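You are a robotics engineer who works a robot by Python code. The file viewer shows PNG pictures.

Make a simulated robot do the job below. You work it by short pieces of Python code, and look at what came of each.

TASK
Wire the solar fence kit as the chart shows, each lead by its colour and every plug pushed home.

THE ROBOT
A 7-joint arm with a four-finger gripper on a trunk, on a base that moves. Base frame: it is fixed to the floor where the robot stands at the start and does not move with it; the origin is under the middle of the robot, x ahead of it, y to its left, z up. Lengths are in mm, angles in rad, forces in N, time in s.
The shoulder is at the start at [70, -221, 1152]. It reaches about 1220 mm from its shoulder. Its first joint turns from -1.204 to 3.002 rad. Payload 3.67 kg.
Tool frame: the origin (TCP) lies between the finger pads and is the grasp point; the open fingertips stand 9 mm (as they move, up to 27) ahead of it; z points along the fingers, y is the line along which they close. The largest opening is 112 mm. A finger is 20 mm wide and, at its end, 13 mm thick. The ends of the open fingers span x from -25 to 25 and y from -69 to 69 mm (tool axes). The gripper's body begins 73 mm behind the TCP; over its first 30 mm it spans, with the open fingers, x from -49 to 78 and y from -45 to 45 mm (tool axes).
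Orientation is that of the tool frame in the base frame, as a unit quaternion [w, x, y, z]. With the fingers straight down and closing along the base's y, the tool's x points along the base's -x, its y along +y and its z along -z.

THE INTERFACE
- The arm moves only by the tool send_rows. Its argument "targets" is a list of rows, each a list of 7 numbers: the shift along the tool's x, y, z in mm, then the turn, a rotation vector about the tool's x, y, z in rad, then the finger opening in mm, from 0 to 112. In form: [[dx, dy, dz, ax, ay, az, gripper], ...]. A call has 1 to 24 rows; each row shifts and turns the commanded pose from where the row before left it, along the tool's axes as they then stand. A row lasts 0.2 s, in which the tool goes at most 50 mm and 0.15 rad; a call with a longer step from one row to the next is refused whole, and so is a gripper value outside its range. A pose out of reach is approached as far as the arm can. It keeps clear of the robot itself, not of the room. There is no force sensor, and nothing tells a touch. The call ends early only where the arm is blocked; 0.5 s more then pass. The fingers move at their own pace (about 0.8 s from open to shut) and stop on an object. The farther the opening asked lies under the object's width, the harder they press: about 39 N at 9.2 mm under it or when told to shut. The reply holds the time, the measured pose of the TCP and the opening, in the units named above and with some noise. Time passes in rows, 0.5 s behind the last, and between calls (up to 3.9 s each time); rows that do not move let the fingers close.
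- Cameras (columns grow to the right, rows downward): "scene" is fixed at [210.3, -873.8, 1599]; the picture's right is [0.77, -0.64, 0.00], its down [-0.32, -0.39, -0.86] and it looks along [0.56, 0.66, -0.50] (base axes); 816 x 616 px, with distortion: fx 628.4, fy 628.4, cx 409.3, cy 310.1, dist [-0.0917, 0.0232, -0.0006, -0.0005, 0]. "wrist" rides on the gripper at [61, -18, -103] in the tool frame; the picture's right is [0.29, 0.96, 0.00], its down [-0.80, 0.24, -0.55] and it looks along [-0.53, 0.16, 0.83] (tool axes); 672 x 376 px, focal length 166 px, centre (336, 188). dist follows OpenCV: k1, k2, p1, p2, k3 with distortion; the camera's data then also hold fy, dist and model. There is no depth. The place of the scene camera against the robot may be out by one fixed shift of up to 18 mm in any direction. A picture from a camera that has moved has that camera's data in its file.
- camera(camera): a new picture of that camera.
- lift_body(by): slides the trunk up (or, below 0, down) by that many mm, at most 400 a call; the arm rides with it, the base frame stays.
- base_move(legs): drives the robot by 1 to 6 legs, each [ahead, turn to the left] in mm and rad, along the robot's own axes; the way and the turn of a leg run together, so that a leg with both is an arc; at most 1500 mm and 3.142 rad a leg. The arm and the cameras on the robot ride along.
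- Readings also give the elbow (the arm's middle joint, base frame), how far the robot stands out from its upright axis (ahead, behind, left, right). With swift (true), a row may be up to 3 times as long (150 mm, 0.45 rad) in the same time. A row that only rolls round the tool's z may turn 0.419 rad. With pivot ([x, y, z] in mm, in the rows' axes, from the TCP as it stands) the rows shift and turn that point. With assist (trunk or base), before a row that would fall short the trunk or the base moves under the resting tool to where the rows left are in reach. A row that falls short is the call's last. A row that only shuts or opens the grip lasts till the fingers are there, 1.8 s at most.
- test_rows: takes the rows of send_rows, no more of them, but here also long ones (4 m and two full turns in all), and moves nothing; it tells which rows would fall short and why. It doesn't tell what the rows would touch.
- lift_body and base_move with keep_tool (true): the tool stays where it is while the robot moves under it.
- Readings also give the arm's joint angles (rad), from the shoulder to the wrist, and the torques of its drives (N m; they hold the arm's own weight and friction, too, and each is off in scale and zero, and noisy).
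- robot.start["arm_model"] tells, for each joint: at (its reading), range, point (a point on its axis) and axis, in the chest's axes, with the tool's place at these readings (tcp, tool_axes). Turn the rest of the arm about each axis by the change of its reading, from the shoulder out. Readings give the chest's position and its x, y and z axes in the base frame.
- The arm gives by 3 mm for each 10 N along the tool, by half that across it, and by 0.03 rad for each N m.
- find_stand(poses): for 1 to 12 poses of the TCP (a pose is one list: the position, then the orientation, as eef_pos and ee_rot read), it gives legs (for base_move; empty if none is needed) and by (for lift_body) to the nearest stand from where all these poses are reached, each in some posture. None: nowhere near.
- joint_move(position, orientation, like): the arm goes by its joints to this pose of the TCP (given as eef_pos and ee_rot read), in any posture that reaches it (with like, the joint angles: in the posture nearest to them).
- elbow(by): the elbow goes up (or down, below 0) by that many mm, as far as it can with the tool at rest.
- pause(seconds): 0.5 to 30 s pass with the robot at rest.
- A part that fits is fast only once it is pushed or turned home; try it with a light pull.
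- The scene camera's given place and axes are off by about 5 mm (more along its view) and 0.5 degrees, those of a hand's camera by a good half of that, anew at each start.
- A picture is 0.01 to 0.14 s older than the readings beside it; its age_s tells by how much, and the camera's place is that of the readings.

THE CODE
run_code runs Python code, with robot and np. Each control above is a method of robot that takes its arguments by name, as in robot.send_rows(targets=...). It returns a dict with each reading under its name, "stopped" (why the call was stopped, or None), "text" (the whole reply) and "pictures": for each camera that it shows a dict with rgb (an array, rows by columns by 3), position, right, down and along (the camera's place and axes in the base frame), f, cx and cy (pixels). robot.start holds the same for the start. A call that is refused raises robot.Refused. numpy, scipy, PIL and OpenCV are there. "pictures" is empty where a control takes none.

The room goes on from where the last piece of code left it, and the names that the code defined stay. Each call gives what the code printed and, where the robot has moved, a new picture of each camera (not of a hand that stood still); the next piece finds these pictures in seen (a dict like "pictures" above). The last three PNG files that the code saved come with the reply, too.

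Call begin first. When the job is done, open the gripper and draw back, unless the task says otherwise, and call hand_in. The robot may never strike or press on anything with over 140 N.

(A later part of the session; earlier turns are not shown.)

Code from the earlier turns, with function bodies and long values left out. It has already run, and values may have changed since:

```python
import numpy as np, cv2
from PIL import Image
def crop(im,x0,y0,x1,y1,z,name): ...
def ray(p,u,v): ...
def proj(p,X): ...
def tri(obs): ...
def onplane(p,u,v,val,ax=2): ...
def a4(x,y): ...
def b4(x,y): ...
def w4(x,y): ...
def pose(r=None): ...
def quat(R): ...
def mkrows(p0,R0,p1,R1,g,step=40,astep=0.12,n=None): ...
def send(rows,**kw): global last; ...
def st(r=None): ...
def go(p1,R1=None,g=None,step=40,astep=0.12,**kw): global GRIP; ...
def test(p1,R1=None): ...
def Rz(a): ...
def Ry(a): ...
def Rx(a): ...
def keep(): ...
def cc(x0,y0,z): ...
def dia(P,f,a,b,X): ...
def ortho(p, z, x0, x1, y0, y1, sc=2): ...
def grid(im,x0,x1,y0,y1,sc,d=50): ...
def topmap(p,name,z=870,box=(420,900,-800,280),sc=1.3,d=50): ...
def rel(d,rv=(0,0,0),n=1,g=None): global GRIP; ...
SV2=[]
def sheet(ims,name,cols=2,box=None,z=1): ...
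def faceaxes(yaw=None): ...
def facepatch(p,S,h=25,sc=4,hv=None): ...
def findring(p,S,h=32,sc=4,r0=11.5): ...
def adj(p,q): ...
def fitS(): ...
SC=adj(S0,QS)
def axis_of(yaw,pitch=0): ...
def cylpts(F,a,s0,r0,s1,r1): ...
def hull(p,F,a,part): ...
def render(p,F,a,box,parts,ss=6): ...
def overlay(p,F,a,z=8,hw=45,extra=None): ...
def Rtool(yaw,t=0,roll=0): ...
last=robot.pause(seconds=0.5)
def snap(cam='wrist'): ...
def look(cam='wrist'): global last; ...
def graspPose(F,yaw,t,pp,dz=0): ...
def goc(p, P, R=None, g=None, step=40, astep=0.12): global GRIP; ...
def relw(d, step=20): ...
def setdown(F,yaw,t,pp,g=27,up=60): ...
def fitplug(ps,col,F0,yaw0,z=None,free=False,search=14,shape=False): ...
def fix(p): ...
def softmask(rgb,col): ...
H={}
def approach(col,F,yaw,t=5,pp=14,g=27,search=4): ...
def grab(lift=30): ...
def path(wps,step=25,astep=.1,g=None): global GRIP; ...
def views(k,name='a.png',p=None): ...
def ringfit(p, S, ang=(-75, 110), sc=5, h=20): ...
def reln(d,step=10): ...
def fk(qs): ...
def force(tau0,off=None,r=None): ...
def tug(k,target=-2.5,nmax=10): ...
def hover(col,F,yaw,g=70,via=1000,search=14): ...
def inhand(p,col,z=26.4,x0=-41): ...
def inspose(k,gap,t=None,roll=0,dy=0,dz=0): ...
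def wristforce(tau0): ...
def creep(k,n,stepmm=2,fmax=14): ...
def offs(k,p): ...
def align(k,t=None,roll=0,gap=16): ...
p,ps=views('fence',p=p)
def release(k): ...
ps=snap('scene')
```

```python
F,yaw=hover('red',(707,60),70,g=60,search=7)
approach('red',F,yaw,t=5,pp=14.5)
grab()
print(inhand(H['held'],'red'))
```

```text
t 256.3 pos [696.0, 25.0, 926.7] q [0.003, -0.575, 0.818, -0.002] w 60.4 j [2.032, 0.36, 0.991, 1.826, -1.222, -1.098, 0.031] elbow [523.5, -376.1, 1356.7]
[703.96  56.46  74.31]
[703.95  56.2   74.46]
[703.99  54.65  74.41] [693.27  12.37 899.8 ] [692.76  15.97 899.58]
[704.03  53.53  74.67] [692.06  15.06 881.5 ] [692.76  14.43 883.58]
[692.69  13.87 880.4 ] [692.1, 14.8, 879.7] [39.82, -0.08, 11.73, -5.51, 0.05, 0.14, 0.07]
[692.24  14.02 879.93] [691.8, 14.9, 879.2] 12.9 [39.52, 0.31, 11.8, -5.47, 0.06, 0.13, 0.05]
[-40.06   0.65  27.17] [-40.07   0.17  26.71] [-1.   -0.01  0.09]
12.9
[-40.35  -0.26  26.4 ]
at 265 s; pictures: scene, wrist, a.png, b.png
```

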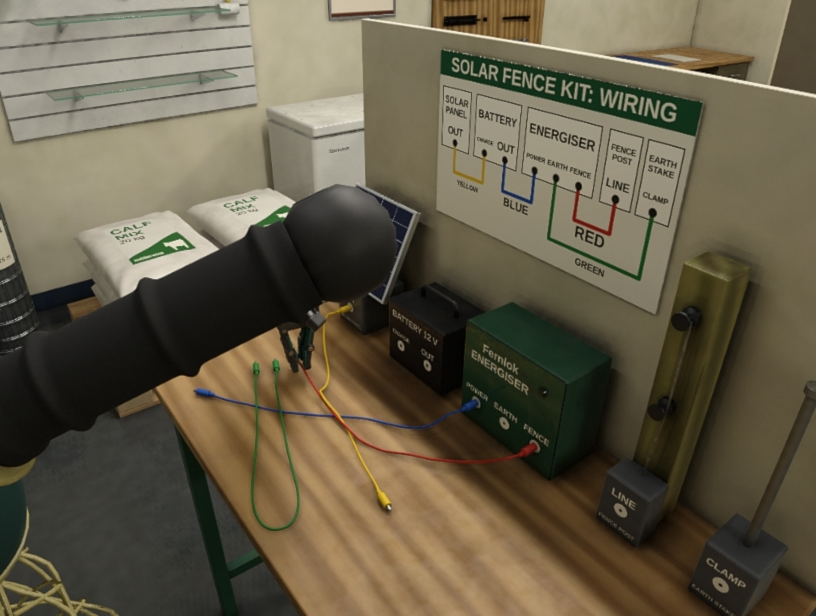

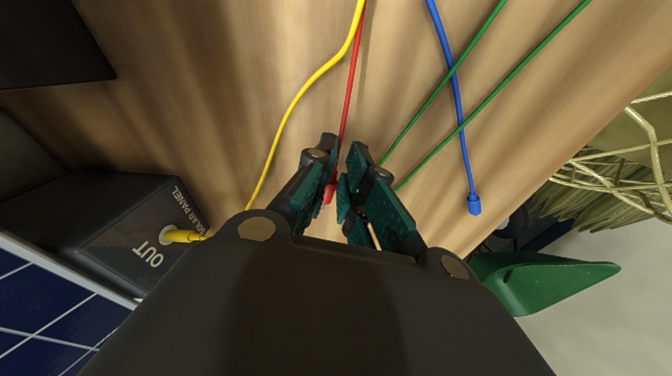

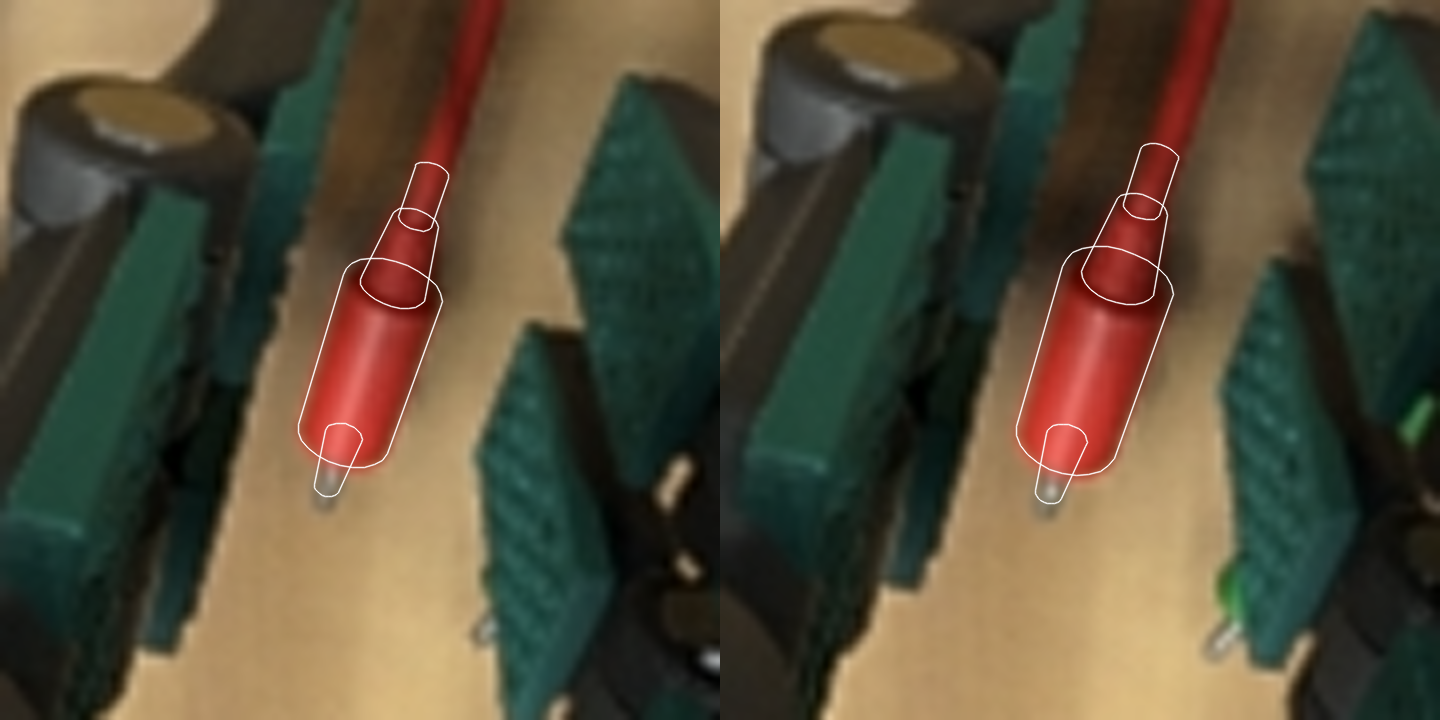

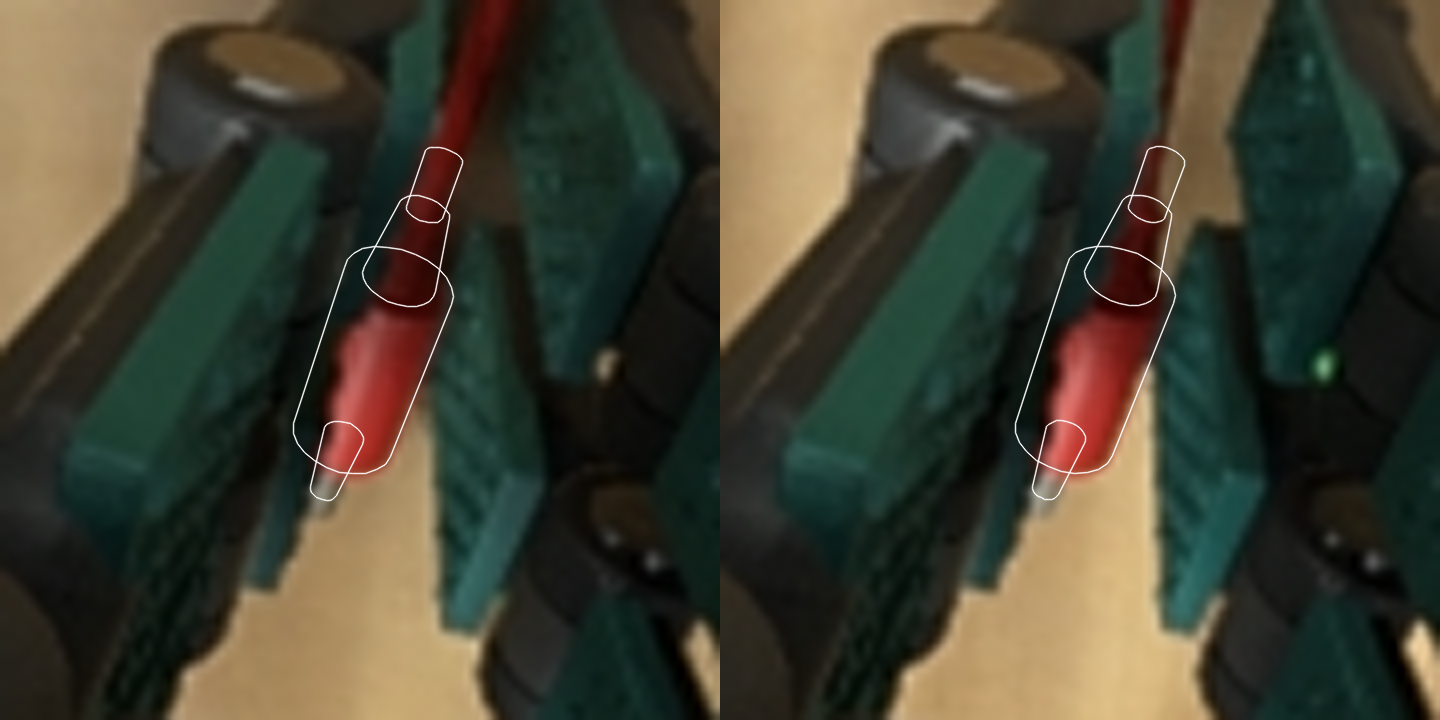

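```python
H['Ft']=np.array([-40.4,0.4,26.6]);H['at'][1]=0
P,R=inspose('line',60,5,0);print(P)
path([((690,-60,1030),Rtool(65,5)),((690,-220,1140),Rtool(40,5)),((680,-430,1170),Rtool(10,5))],step=22);st()
ps=snap('scene');Image.fromarray(ps['rgb']).save('a.png')
path([((660,-650,1100),Rtool(-10,5)),((690,-680,1000),Rtool(-5,5)),(P+[0,0,15],R)],step=18);st()
```

```text
[ 741.23 -606.37  922.98]
t 271.2 pos [679.9, -429.0, 1170.2] q [0.042, -0.092, 0.995, 0.004] w 12.9 j [2.56, 1.07, 0.78, 1.82, -1.169, -1.517, 0.393] elbow [241.3, -664.1, 1362.5]
t 278.2 pos [743.9, -607.9, 939.5] q [0.044, 0.029, 0.999, -0.002] w 12.9 j [2.272, 1.152, 0.627, 1.573, -1.326, -1.213, 0.318] elbow [265.0, -688.8, 1279.7]
at 278 s; pictures: scene, wrist, a.png
```

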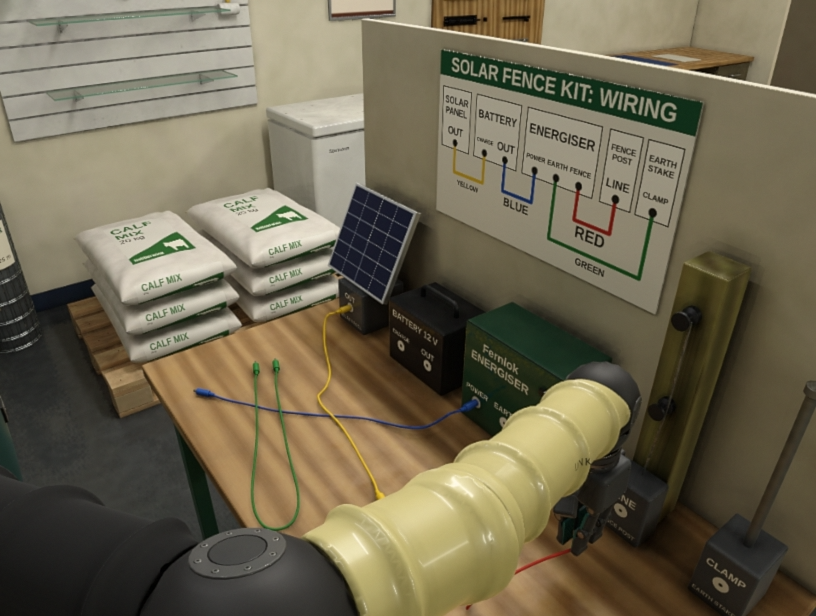

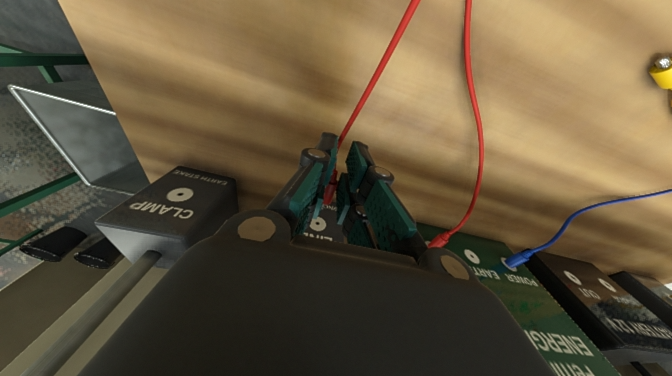

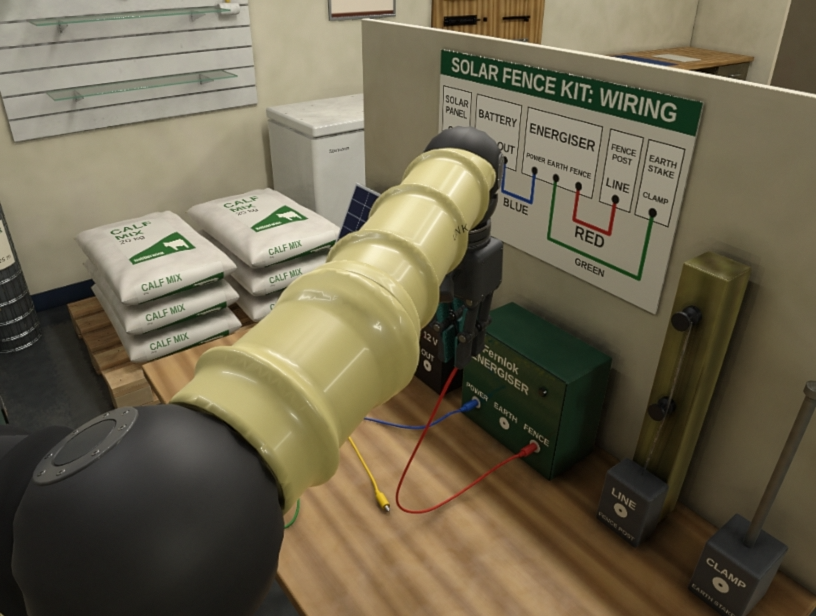

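```python
align('line',5,0,gap=19)
```

```text
cam [-36.34   1.13   0.68] eef [-35.3    0.27  -0.25] ring [ 0.26 -1.08] 50 0.09 vis [-36.34   0.87   1.76]
cam [-24.09  -1.13   1.93] eef [-25.45  -0.46   0.93] ring [-0.65  0.02] 50 0.1 vis [-24.09  -0.49   1.91]
face-socket (n,left,up) [-20.4   -1.09   0.52] torques [31.89, -26.62, 12.54, -6.24, -0.01, 0.15, 0.14] w 12.9
cam [-20.4   -1.09   0.52] eef [-20.32  -0.34   1.17] ring [-1.3  -1.17] 49 0.1 vis [-20.4    0.22   1.7 ]
at 284 s; pictures: scene, wrist, a.png
```

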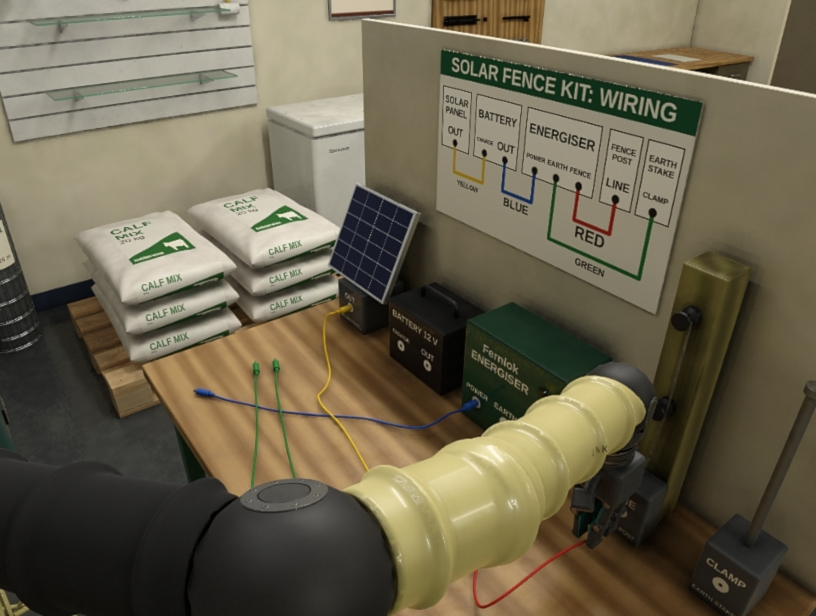

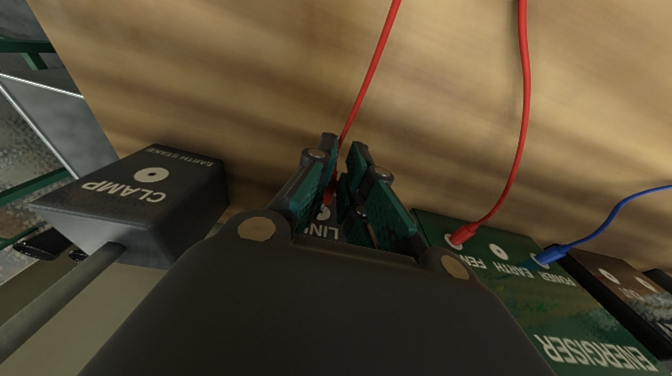

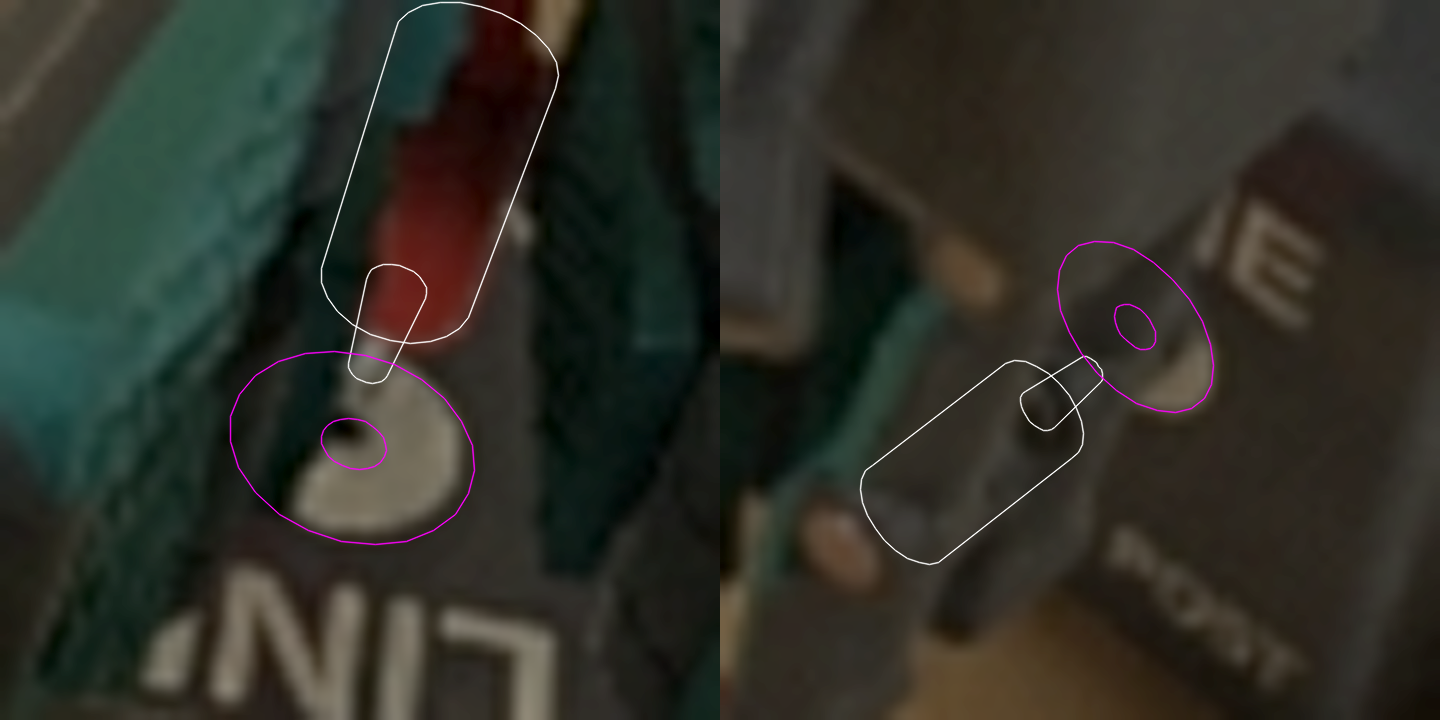

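```python
reln((3,-0.2,-1.0));p=look();offs('line',p);H['tau0']=np.array(last['joint torques'])
p=creep('line',14,2,fmax=17)
p,ps=views('line',p=p)
```

```text
cam [-16.87  -0.16  -0.69] eef [-16.31   0.71  -1.67] ring [-0.18 -0.83] 50 0.09 vis [-16.87   0.01   0.14]
adv 2.0 pos [-14.95   0.77  -1.14] force [-0.28 -0.03 -0.03] wrist/arm -0.3 -0.3 w 12.9
adv 4.0 pos [-12.12   0.2   -1.04] force [-0.37  1.42 -1.03] wrist/arm 0.0 -1.8 w 12.9
adv 6.0 pos [-11.2   -1.37   0.05] force [ 2.24  0.66 -0.92] wrist/arm 3.1 0.3 w 12.9
adv 8.0 pos [-9.12 -0.29 -0.31] force [ 1.69  1.5  -0.88] wrist/arm 2.8 0.0 w 12.9
adv 10.0 pos [-8.26  0.16 -0.22] force [ 3.34  2.16 -0.6 ] wrist/arm 4.8 2.2 w 12.9
adv 12.0 pos [-6.95 -0.07 -0.61] force [ 5.71  2.06 -1.28] wrist/arm 6.4 3.9 w 12.9
adv 14.0 pos [-6.18  0.03 -0.65] force [10.   0.2 -1.3] wrist/arm 10.7 7.3 w 12.9
adv 16.0 pos [-2.67 -0.23 -0.45] force [ 8.4   0.03 -2.21] wrist/arm 9.2 4.0 w 12.9
adv 18.0 pos [-1.3   0.16  0.02] force [ 7.49 -0.68 -1.59] wrist/arm 8.8 3.3 w 12.9
adv 20.0 pos [-1.55 -0.01 -0.55] force [13.09 -0.32 -2.41] wrist/arm 14.1 8.0 w 12.9
adv 22.0 pos [-0.16  0.12  0.1 ] force [17.24 -0.42 -2.79] wrist/arm 18.3 11.3 w 12.9
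face-socket (n,left,up) [-0.33  0.23 -0.39] torques [35.06, -30.97, 14.77, -9.77, -0.56, 4.58, 0.1] w 12.9
at 296 s; pictures: scene, wrist, a.png
```

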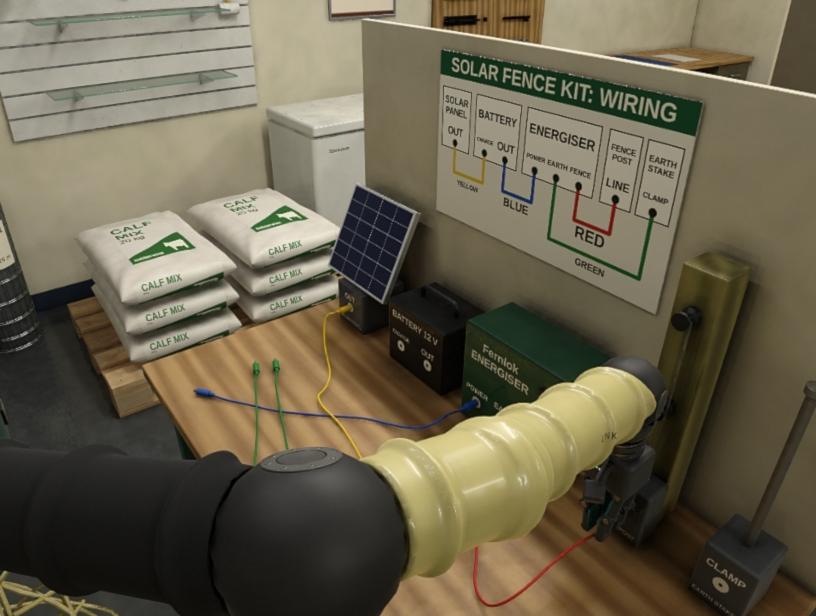

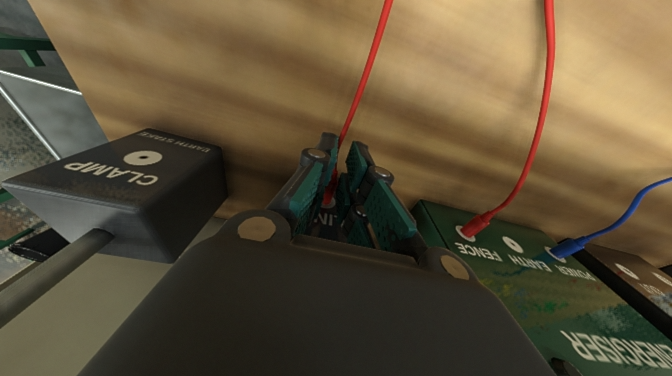

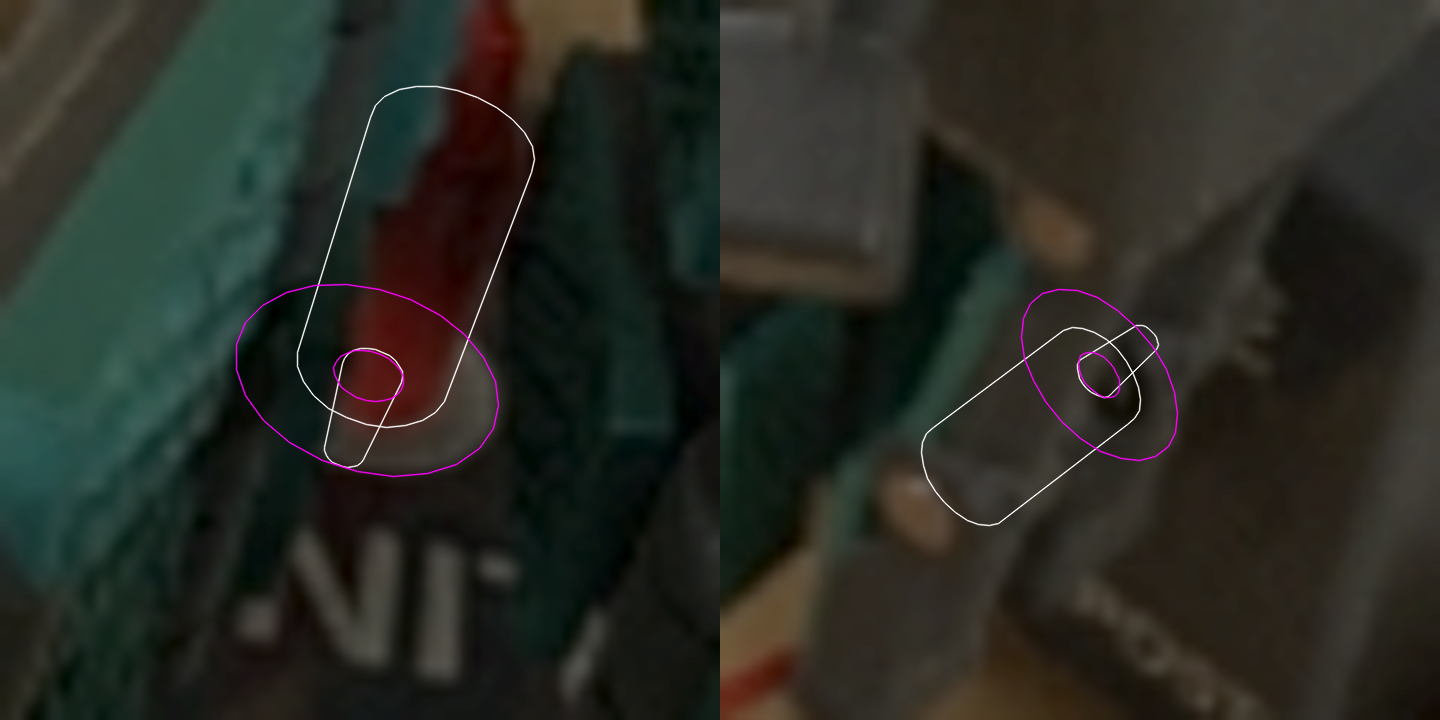

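```python
creep('line',1,1,99);tug('line');release('line')
go([700,-560,1020],Rtool(0))
F,yaw=hover('green',(678,90),66,g=60,via=1020,search=7)
approach('green',F,yaw,t=5,pp=16)
grab()
print(inhand(H['held'],'green'))
```

```text
adv 23.0 pos [-0.76 -0.34  0.31] force [20.73 -0.61 -3.69] wrist/arm 21.5 13.4 w 12.9
adv 20.0 pos [-0.84 -0.42 -0.17] force [12.34  0.98 -4.24] wrist/arm 12.9 5.1 w 12.9
adv 17.0 pos [-1.07 -0.49 -0.43] force [ 2.11  0.25 -1.01] wrist/arm 3.3 -0.4 w 12.9
adv 15.3 pos [-0.99  0.38 -0.06] force [-1.33  0.74 -0.5 ] wrist/arm 0.2 -3.0 w 12.9
adv 14.5 pos [-0.53  0.01  0.08] force [-3.28 -0.5   1.32] wrist/arm -1.9 -2.3 w 12.9
adv 18.5 pos [-0.48  0.11  0.06] force [ 8.57 -1.17 -0.71] wrist/arm 10.8 5.0 w 12.9
adv 16.5 pos [-0.87  0.22 -0.22] force [ 2.66 -0.01 -0.79] wrist/arm 3.8 0.4 w 12.9
t 313.0 pos [661.4, 55.8, 926.9] q [0.001, -0.545, 0.838, 0.001] w 59.6 j [2.046, 0.318, 1.005, 1.874, -1.216, -1.079, 0.183] elbow [526.0, -353.6, 1364.8]
[678.75  83.77  64.12]
[678.61  83.69  64.02]
[677.55  82.94  63.54] [658.6   43.92 898.94] [659.67  44.81 899.58]
[677.88  84.79  63.63] [657.81  45.7  884.13] [658.27  44.21 883.58]
[658.94  45.09 880.42] [658.0, 46.9, 879.2] [37.55, 0.75, 10.82, -5.73, -0.05, 0.26, 0.05]
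[660.    44.79 879.28] [658.3, 46.3, 878.7] 12.9 [38.59, 0.9, 11.58, -5.63, 0.0, 0.08, 0.08]
[-40.92   0.46  27.23] [-40.72   1.58  26.24] [-1.   -0.    0.09]
12.9
[-41.24  -0.21  26.4 ]
at 321 s; pictures: scene, wrist, a.png, b.png
```

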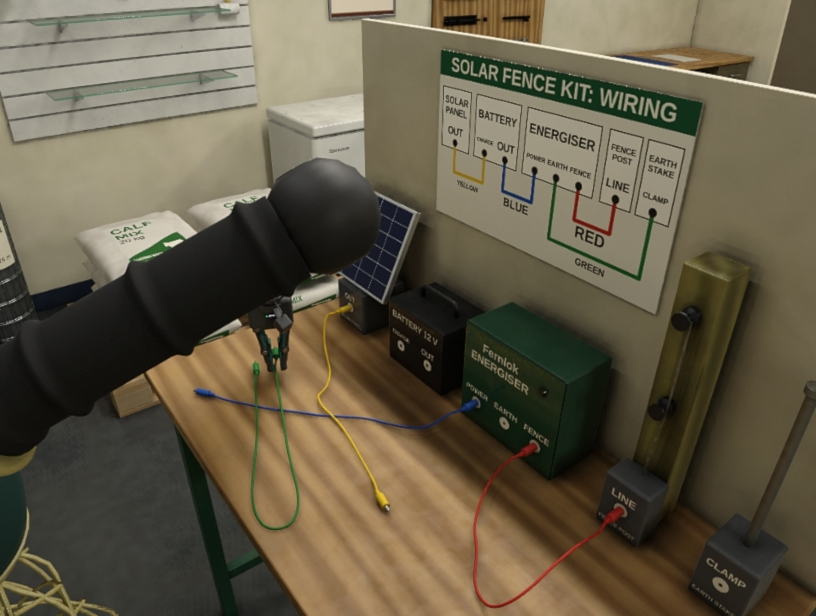

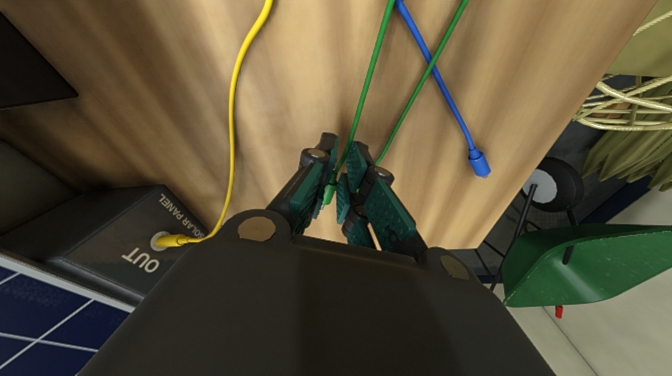

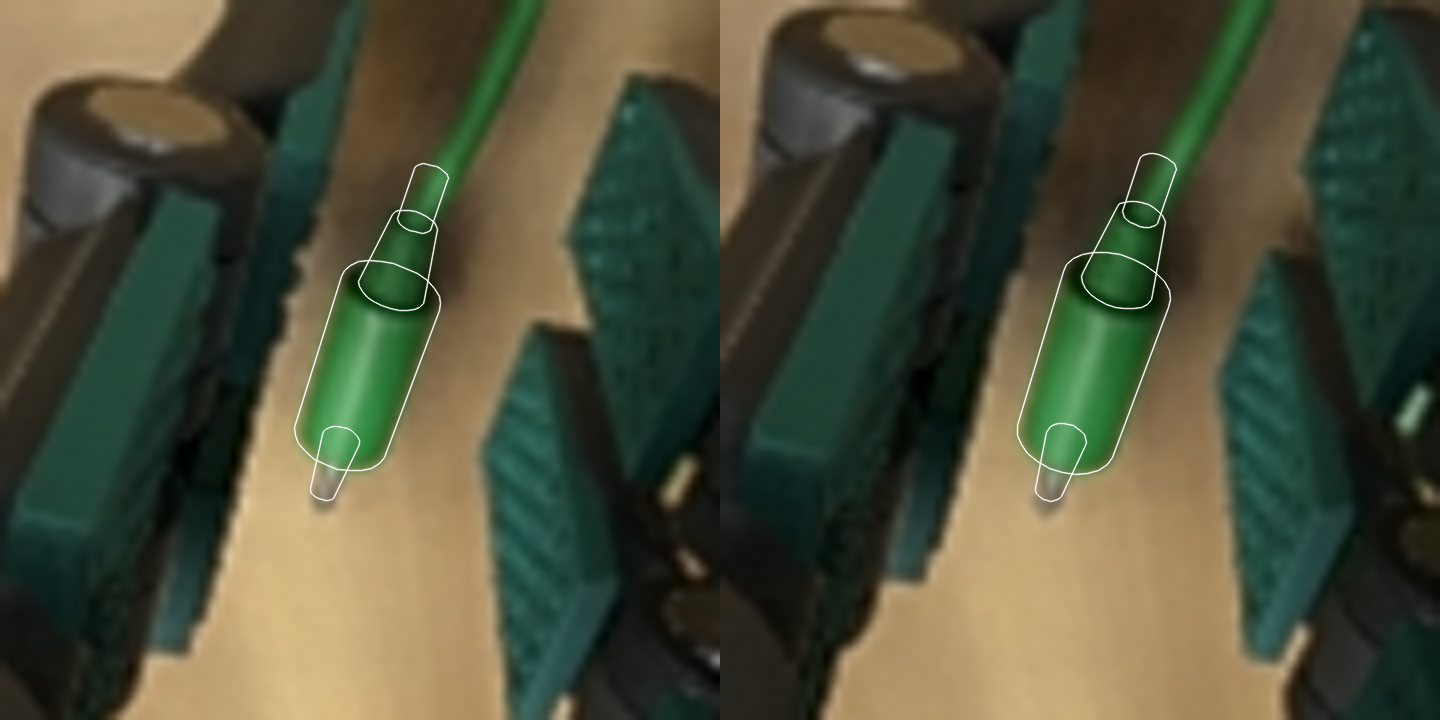

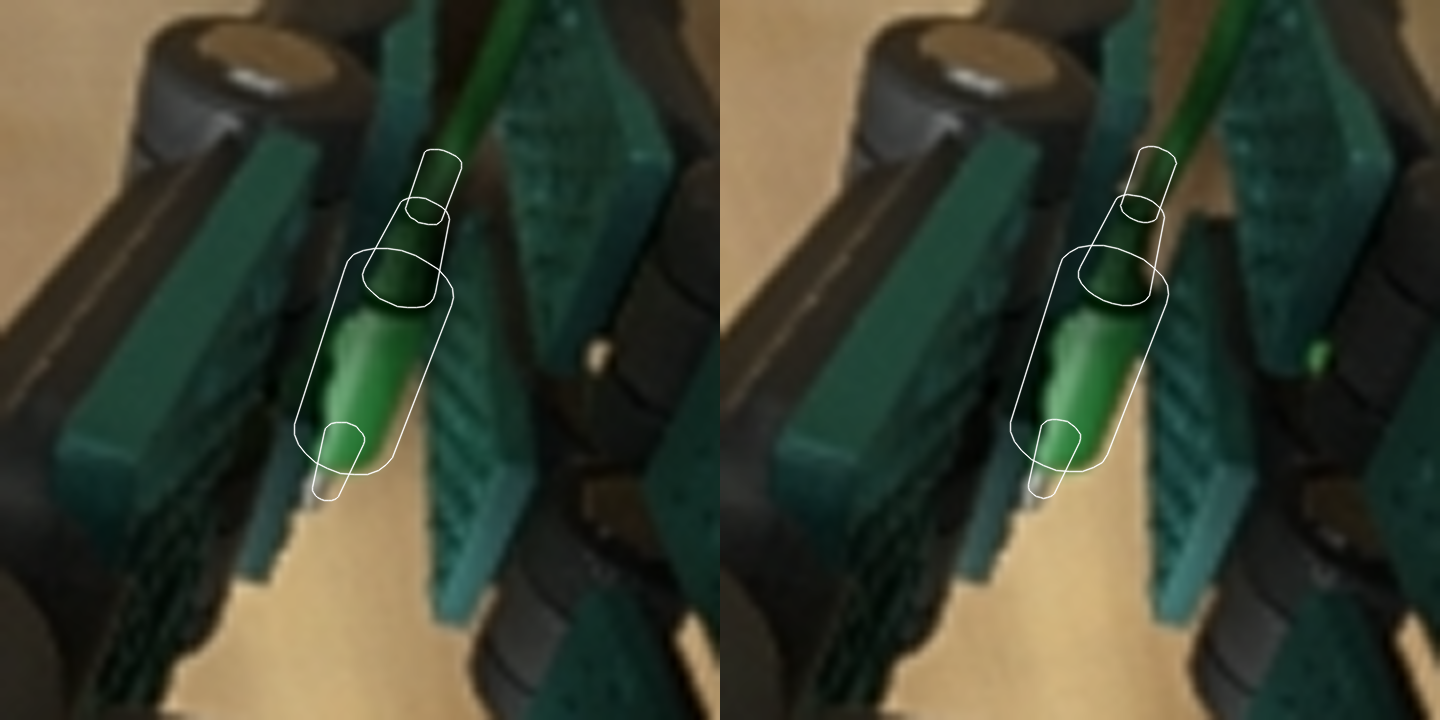

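```python
H['Ft']=np.array([-41.1,0.0,26.5]);H['at'][1]=0
P,R=inspose('earth',65,7,0);print(P)
path([((680,-30,1010),Rtool(50,5)),((710,-200,1060),Rtool(15,5)),((730,-340,1000),Rtool(-10,6)),(P+[0,0,15],R)],step=22);st()
align('earth',7,0,gap=19)
```

```text
[ 747.55 -366.48  921.29]
t 326.8 pos [750.8, -365.7, 934.7] q [0.061, 0.023, 0.998, 0.0] w 12.9 j [2.255, 0.887, 0.637, 1.829, -1.323, -1.042, 0.756] elbow [358.5, -609.8, 1347.0]
cam [-35.9   -1.3   -1.28] eef [-36.12  -0.42  -1.17] ring [-0.52 -0.56] 50 0.09 vis [-35.9   -0.79  -0.73]
cam [-27.32   1.2    1.  ] eef [-26.87   1.39   1.39] ring [ 0.02 -1.12] 50 0.0 vis [-27.32   1.18   2.12]
face-socket (n,left,up) [-18.72  -0.6    0.67] torques [36.04, -17.13, 11.81, -7.23, -0.05, 0.15, 0.05] w 12.9
cam [-18.72  -0.6    0.67] eef [-17.81   0.84  -0.76] ring [-0.42 -1.21] 49 0.09 vis [-18.72  -0.18   1.88]
at 331 s; pictures: scene, wrist, a.png
```

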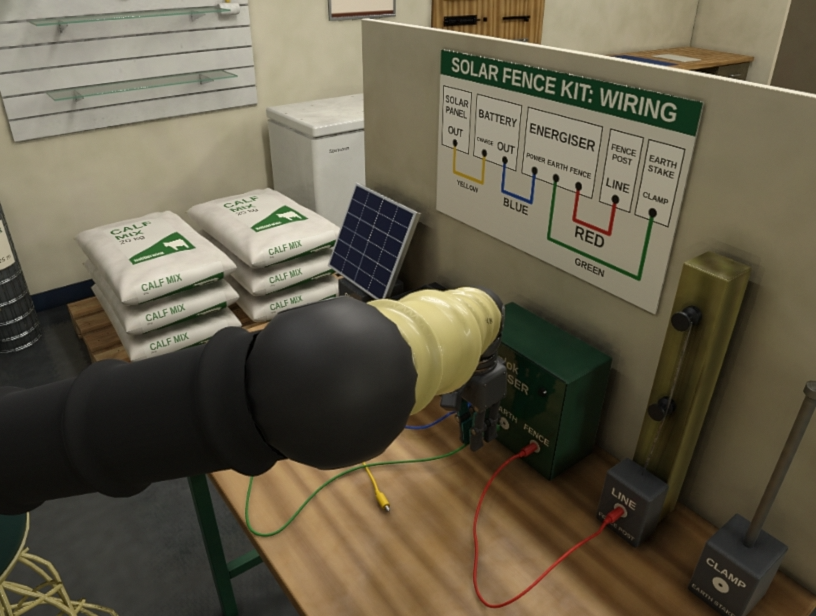

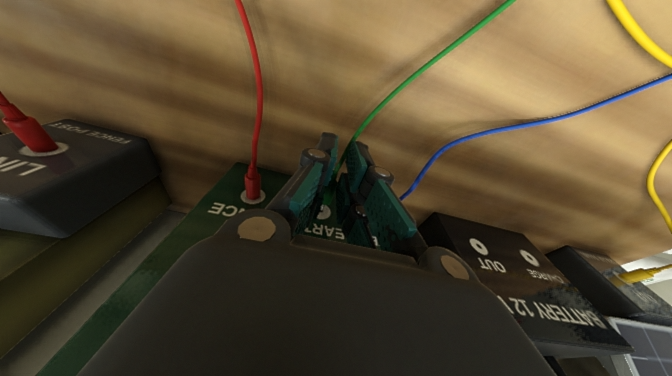

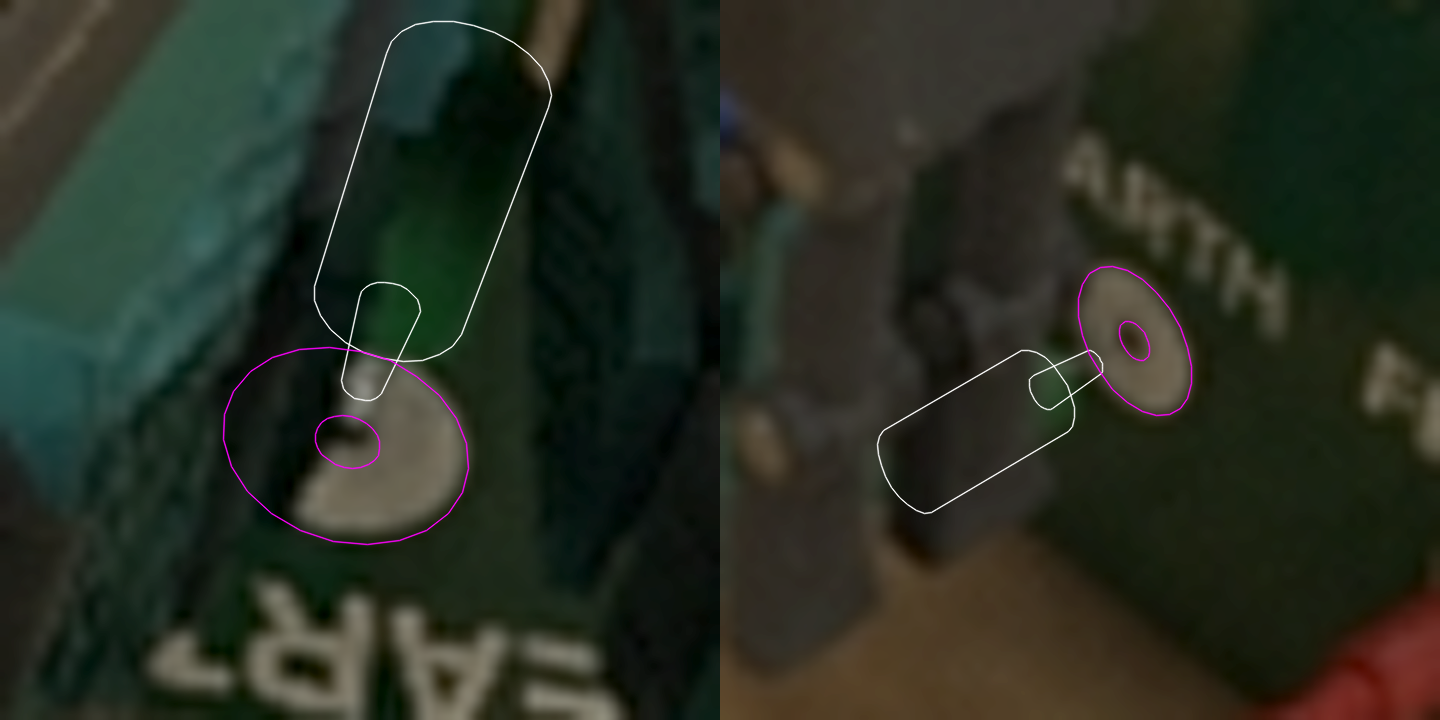

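```python
reln((2,0.1,-0.4));p=look();offs('earth',p);H['tau0']=np.array(last['joint torques'])
p=creep('earth',14,2,fmax=17)
p,ps=views('earth',p=p)
```

```text
cam [-16.84  -0.39  -0.3 ] eef [-17.16  -0.94   0.03] ring [ 0.15 -1.65] 49 0.01 vis [-16.84  -0.54   1.35]
adv 2.0 pos [-14.24   0.28   0.03] force [-0.4  -0.53  0.63] wrist/arm 0.5 -0.1 w 12.9
adv 4.0 pos [-12.08   0.43  -0.23] force [0.85 1.74 2.11] wrist/arm 2.5 2.9 w 12.9
adv 6.0 pos [-10.13  -0.48   0.3 ] force [2.54 1.26 2.67] wrist/arm 4.4 5.3 w 12.9
adv 8.0 pos [-8.28 -0.55 -0.96] force [2.55 0.24 2.89] wrist/arm 3.9 6.0 w 12.9
adv 10.0 pos [-8.08  0.09 -0.74] force [ 3.91 -0.09  3.31] wrist/arm 6.1 7.4 w 12.9
adv 12.0 pos [-7.04 -0.2  -0.14] force [6.38 0.23 3.1 ] wrist/arm 8.5 9.6 w 12.9
adv 14.0 pos [-6.31  0.01  0.77] force [9.31 0.63 2.39] wrist/arm 11.4 11.5 w 12.9
adv 16.0 pos [-4.46  0.22  0.27] force [11.82  0.65  2.23] wrist/arm 13.7 13.9 w 12.9
adv 18.0 pos [-1.44 -0.55  0.41] force [8.16 0.52 1.82] wrist/arm 10.1 9.6 w 12.9
adv 20.0 pos [-0.85 -0.15 -0.11] force [12.54  0.72  2.75] wrist/arm 15.1 15.0 w 12.9
adv 22.0 pos [-1.45 -0.5  -0.17] force [18.39  1.07  2.37] wrist/arm 21.5 19.8 w 12.9
face-socket (n,left,up) [-1.26 -0.3  -1.21] torques [43.69, -19.12, 15.93, -14.18, -1.94, 4.85, 0.06] w 12.9
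at 343 s; pictures: scene, wrist, a.png
```

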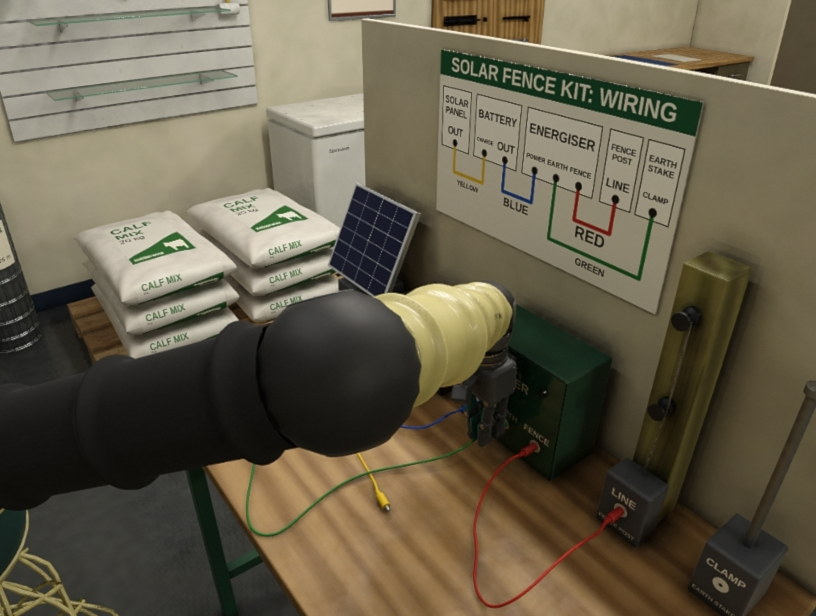

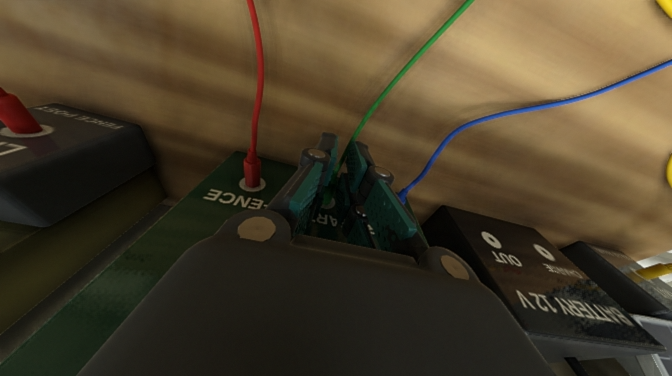

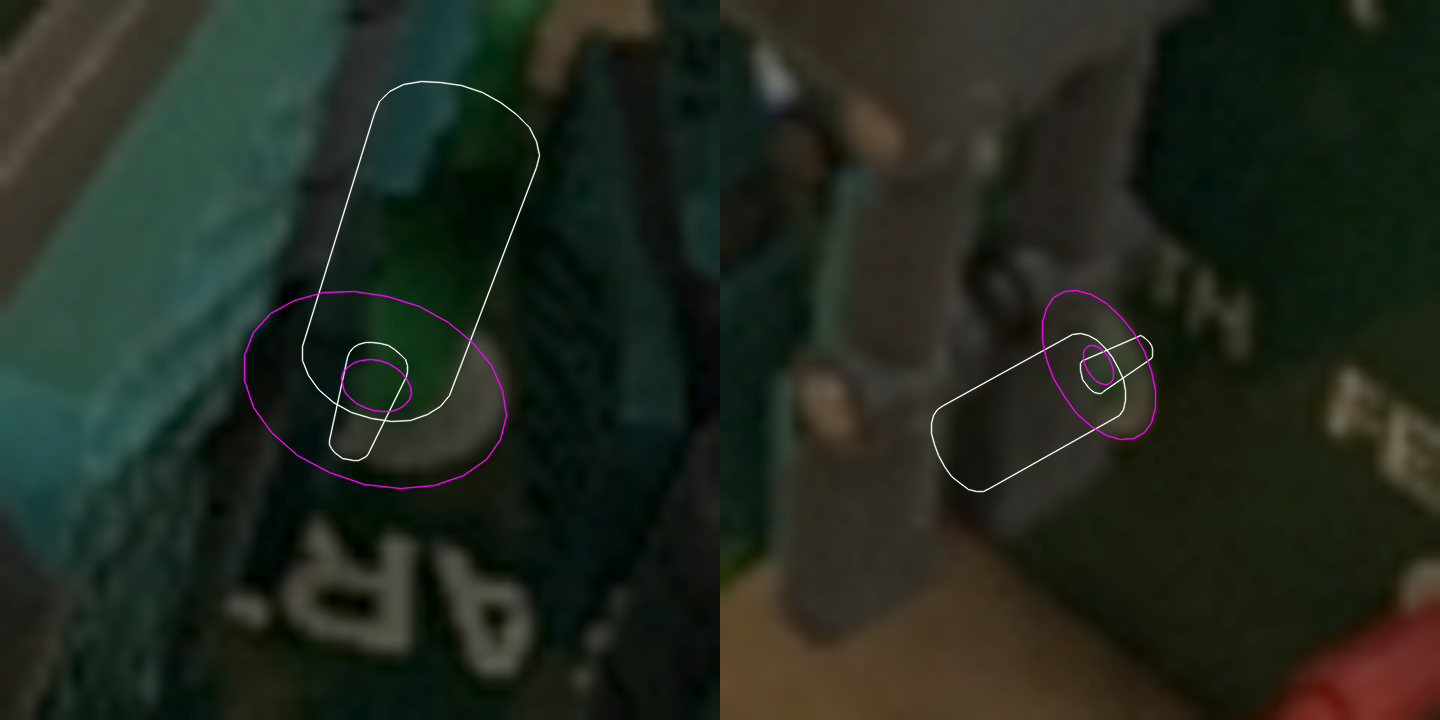

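```python
creep('earth',1,0.7,99);tug('earth');release('earth')
go([700,-300,1020],Rtool(0))
F,yaw=hover('green',(645,106),66,g=60,via=1020,search=14)
```

```text
adv 22.7 pos [-1.42 -0.51 -0.14] force [22.34  0.71  0.5 ] wrist/arm 24.1 21.9 w 12.9
adv 19.7 pos [-1.34 -0.23  0.93] force [15.64  1.58  0.76] wrist/arm 17.5 15.6 w 12.9
adv 16.7 pos [-1.45 -0.48  0.37] force [4.64 0.96 1.71] wrist/arm 6.3 6.2 w 12.9
adv 14.3 pos [0.05 0.09 0.04] force [-2.27  0.72  3.49] wrist/arm -0.7 2.0 w 12.9
adv 13.5 pos [-0.37 -0.32  0.78] force [-4.51 -1.14  3.77] wrist/arm -3.2 0.3 w 12.9
adv 17.5 pos [-0.64  0.19  0.48] force [ 4.75 -1.09  2.66] wrist/arm 6.9 7.3 w 12.9
adv 15.5 pos [-0.22 -0.28 -0.07] force [1.37 1.63 1.93] wrist/arm 3.1 3.2 w 12.9
t 359.6 pos [626.8, 73.0, 926.7] q [0.0, -0.544, 0.839, -0.001] w 59.8 j [2.061, 0.29, 1.011, 1.932, -1.225, -1.056, 0.267] elbow [525.5, -341.7, 1373.1]
[641.69 101.86  63.9 ]
at 360 s; pictures: scene, wrist, a.png
```

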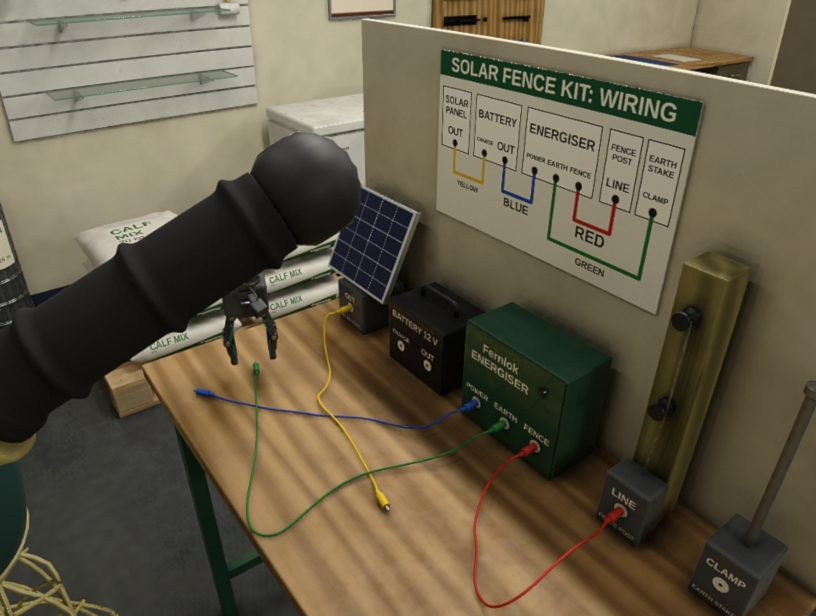

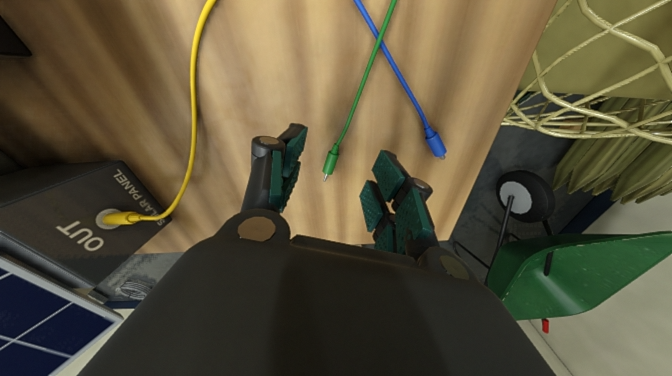

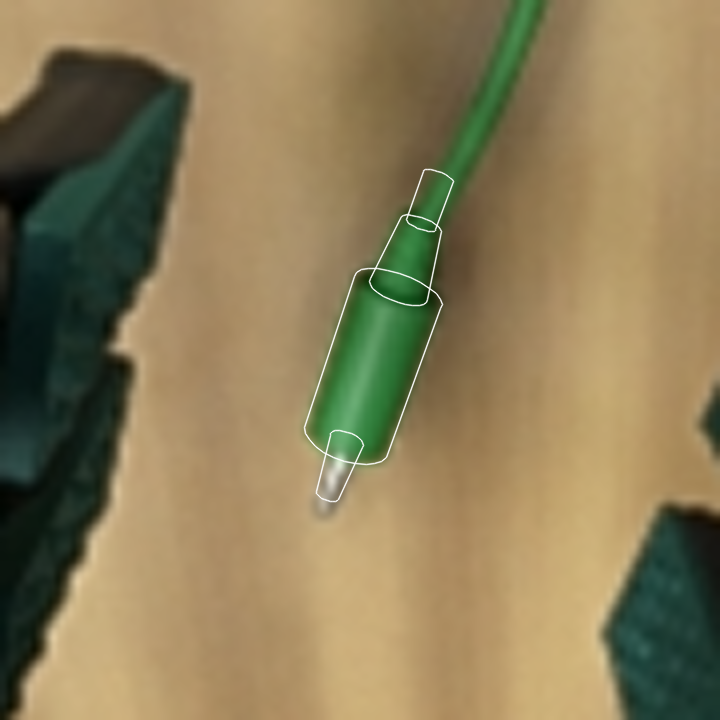

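```python
approach('green',F,yaw,t=5,pp=15)
grab()
print(inhand(H['held'],'green'))
print(test((680,-400,1330),Rtool(20,5)))
path([((640,10,1060),Rtool(60,5)),((660,-120,1240),Rtool(45,5)),((670,-300,1330),Rtool(25,5))],step=25);st()
```

```text
[641.61 101.93  63.95]
[642.02 100.66  63.24] [623.51  63.58 896.56] [623.05  63.97 899.58]
[642.15 100.16  63.5 ] [623.52  62.09 884.3 ] [622.99  62.93 883.58]
[622.78  62.27 880.41] [621.7, 63.3, 878.9] [37.15, 1.35, 10.58, -4.74, 0.1, 0.27, 0.08]
[623.99  61.29 879.32] [622.4, 62.6, 878.5] 12.9 [37.42, 2.19, 11.23, -5.36, -0.04, 0.14, 0.06]
[-40.93   0.44  27.4 ] [-41.32   1.98  26.41] [-1.   -0.    0.09]
12.9
[-41.12  -0.21  26.4 ]
every row is in reach
t 373.7 pos [668.0, -302.4, 1328.5] q [0.044, -0.215, 0.976, 0.011] w 12.9 j [2.585, 0.864, 0.993, 1.717, -0.963, -1.653, 0.281] elbow [278.5, -594.9, 1449.3]
at 374 s; pictures: scene, wrist, a.png, b.png
```

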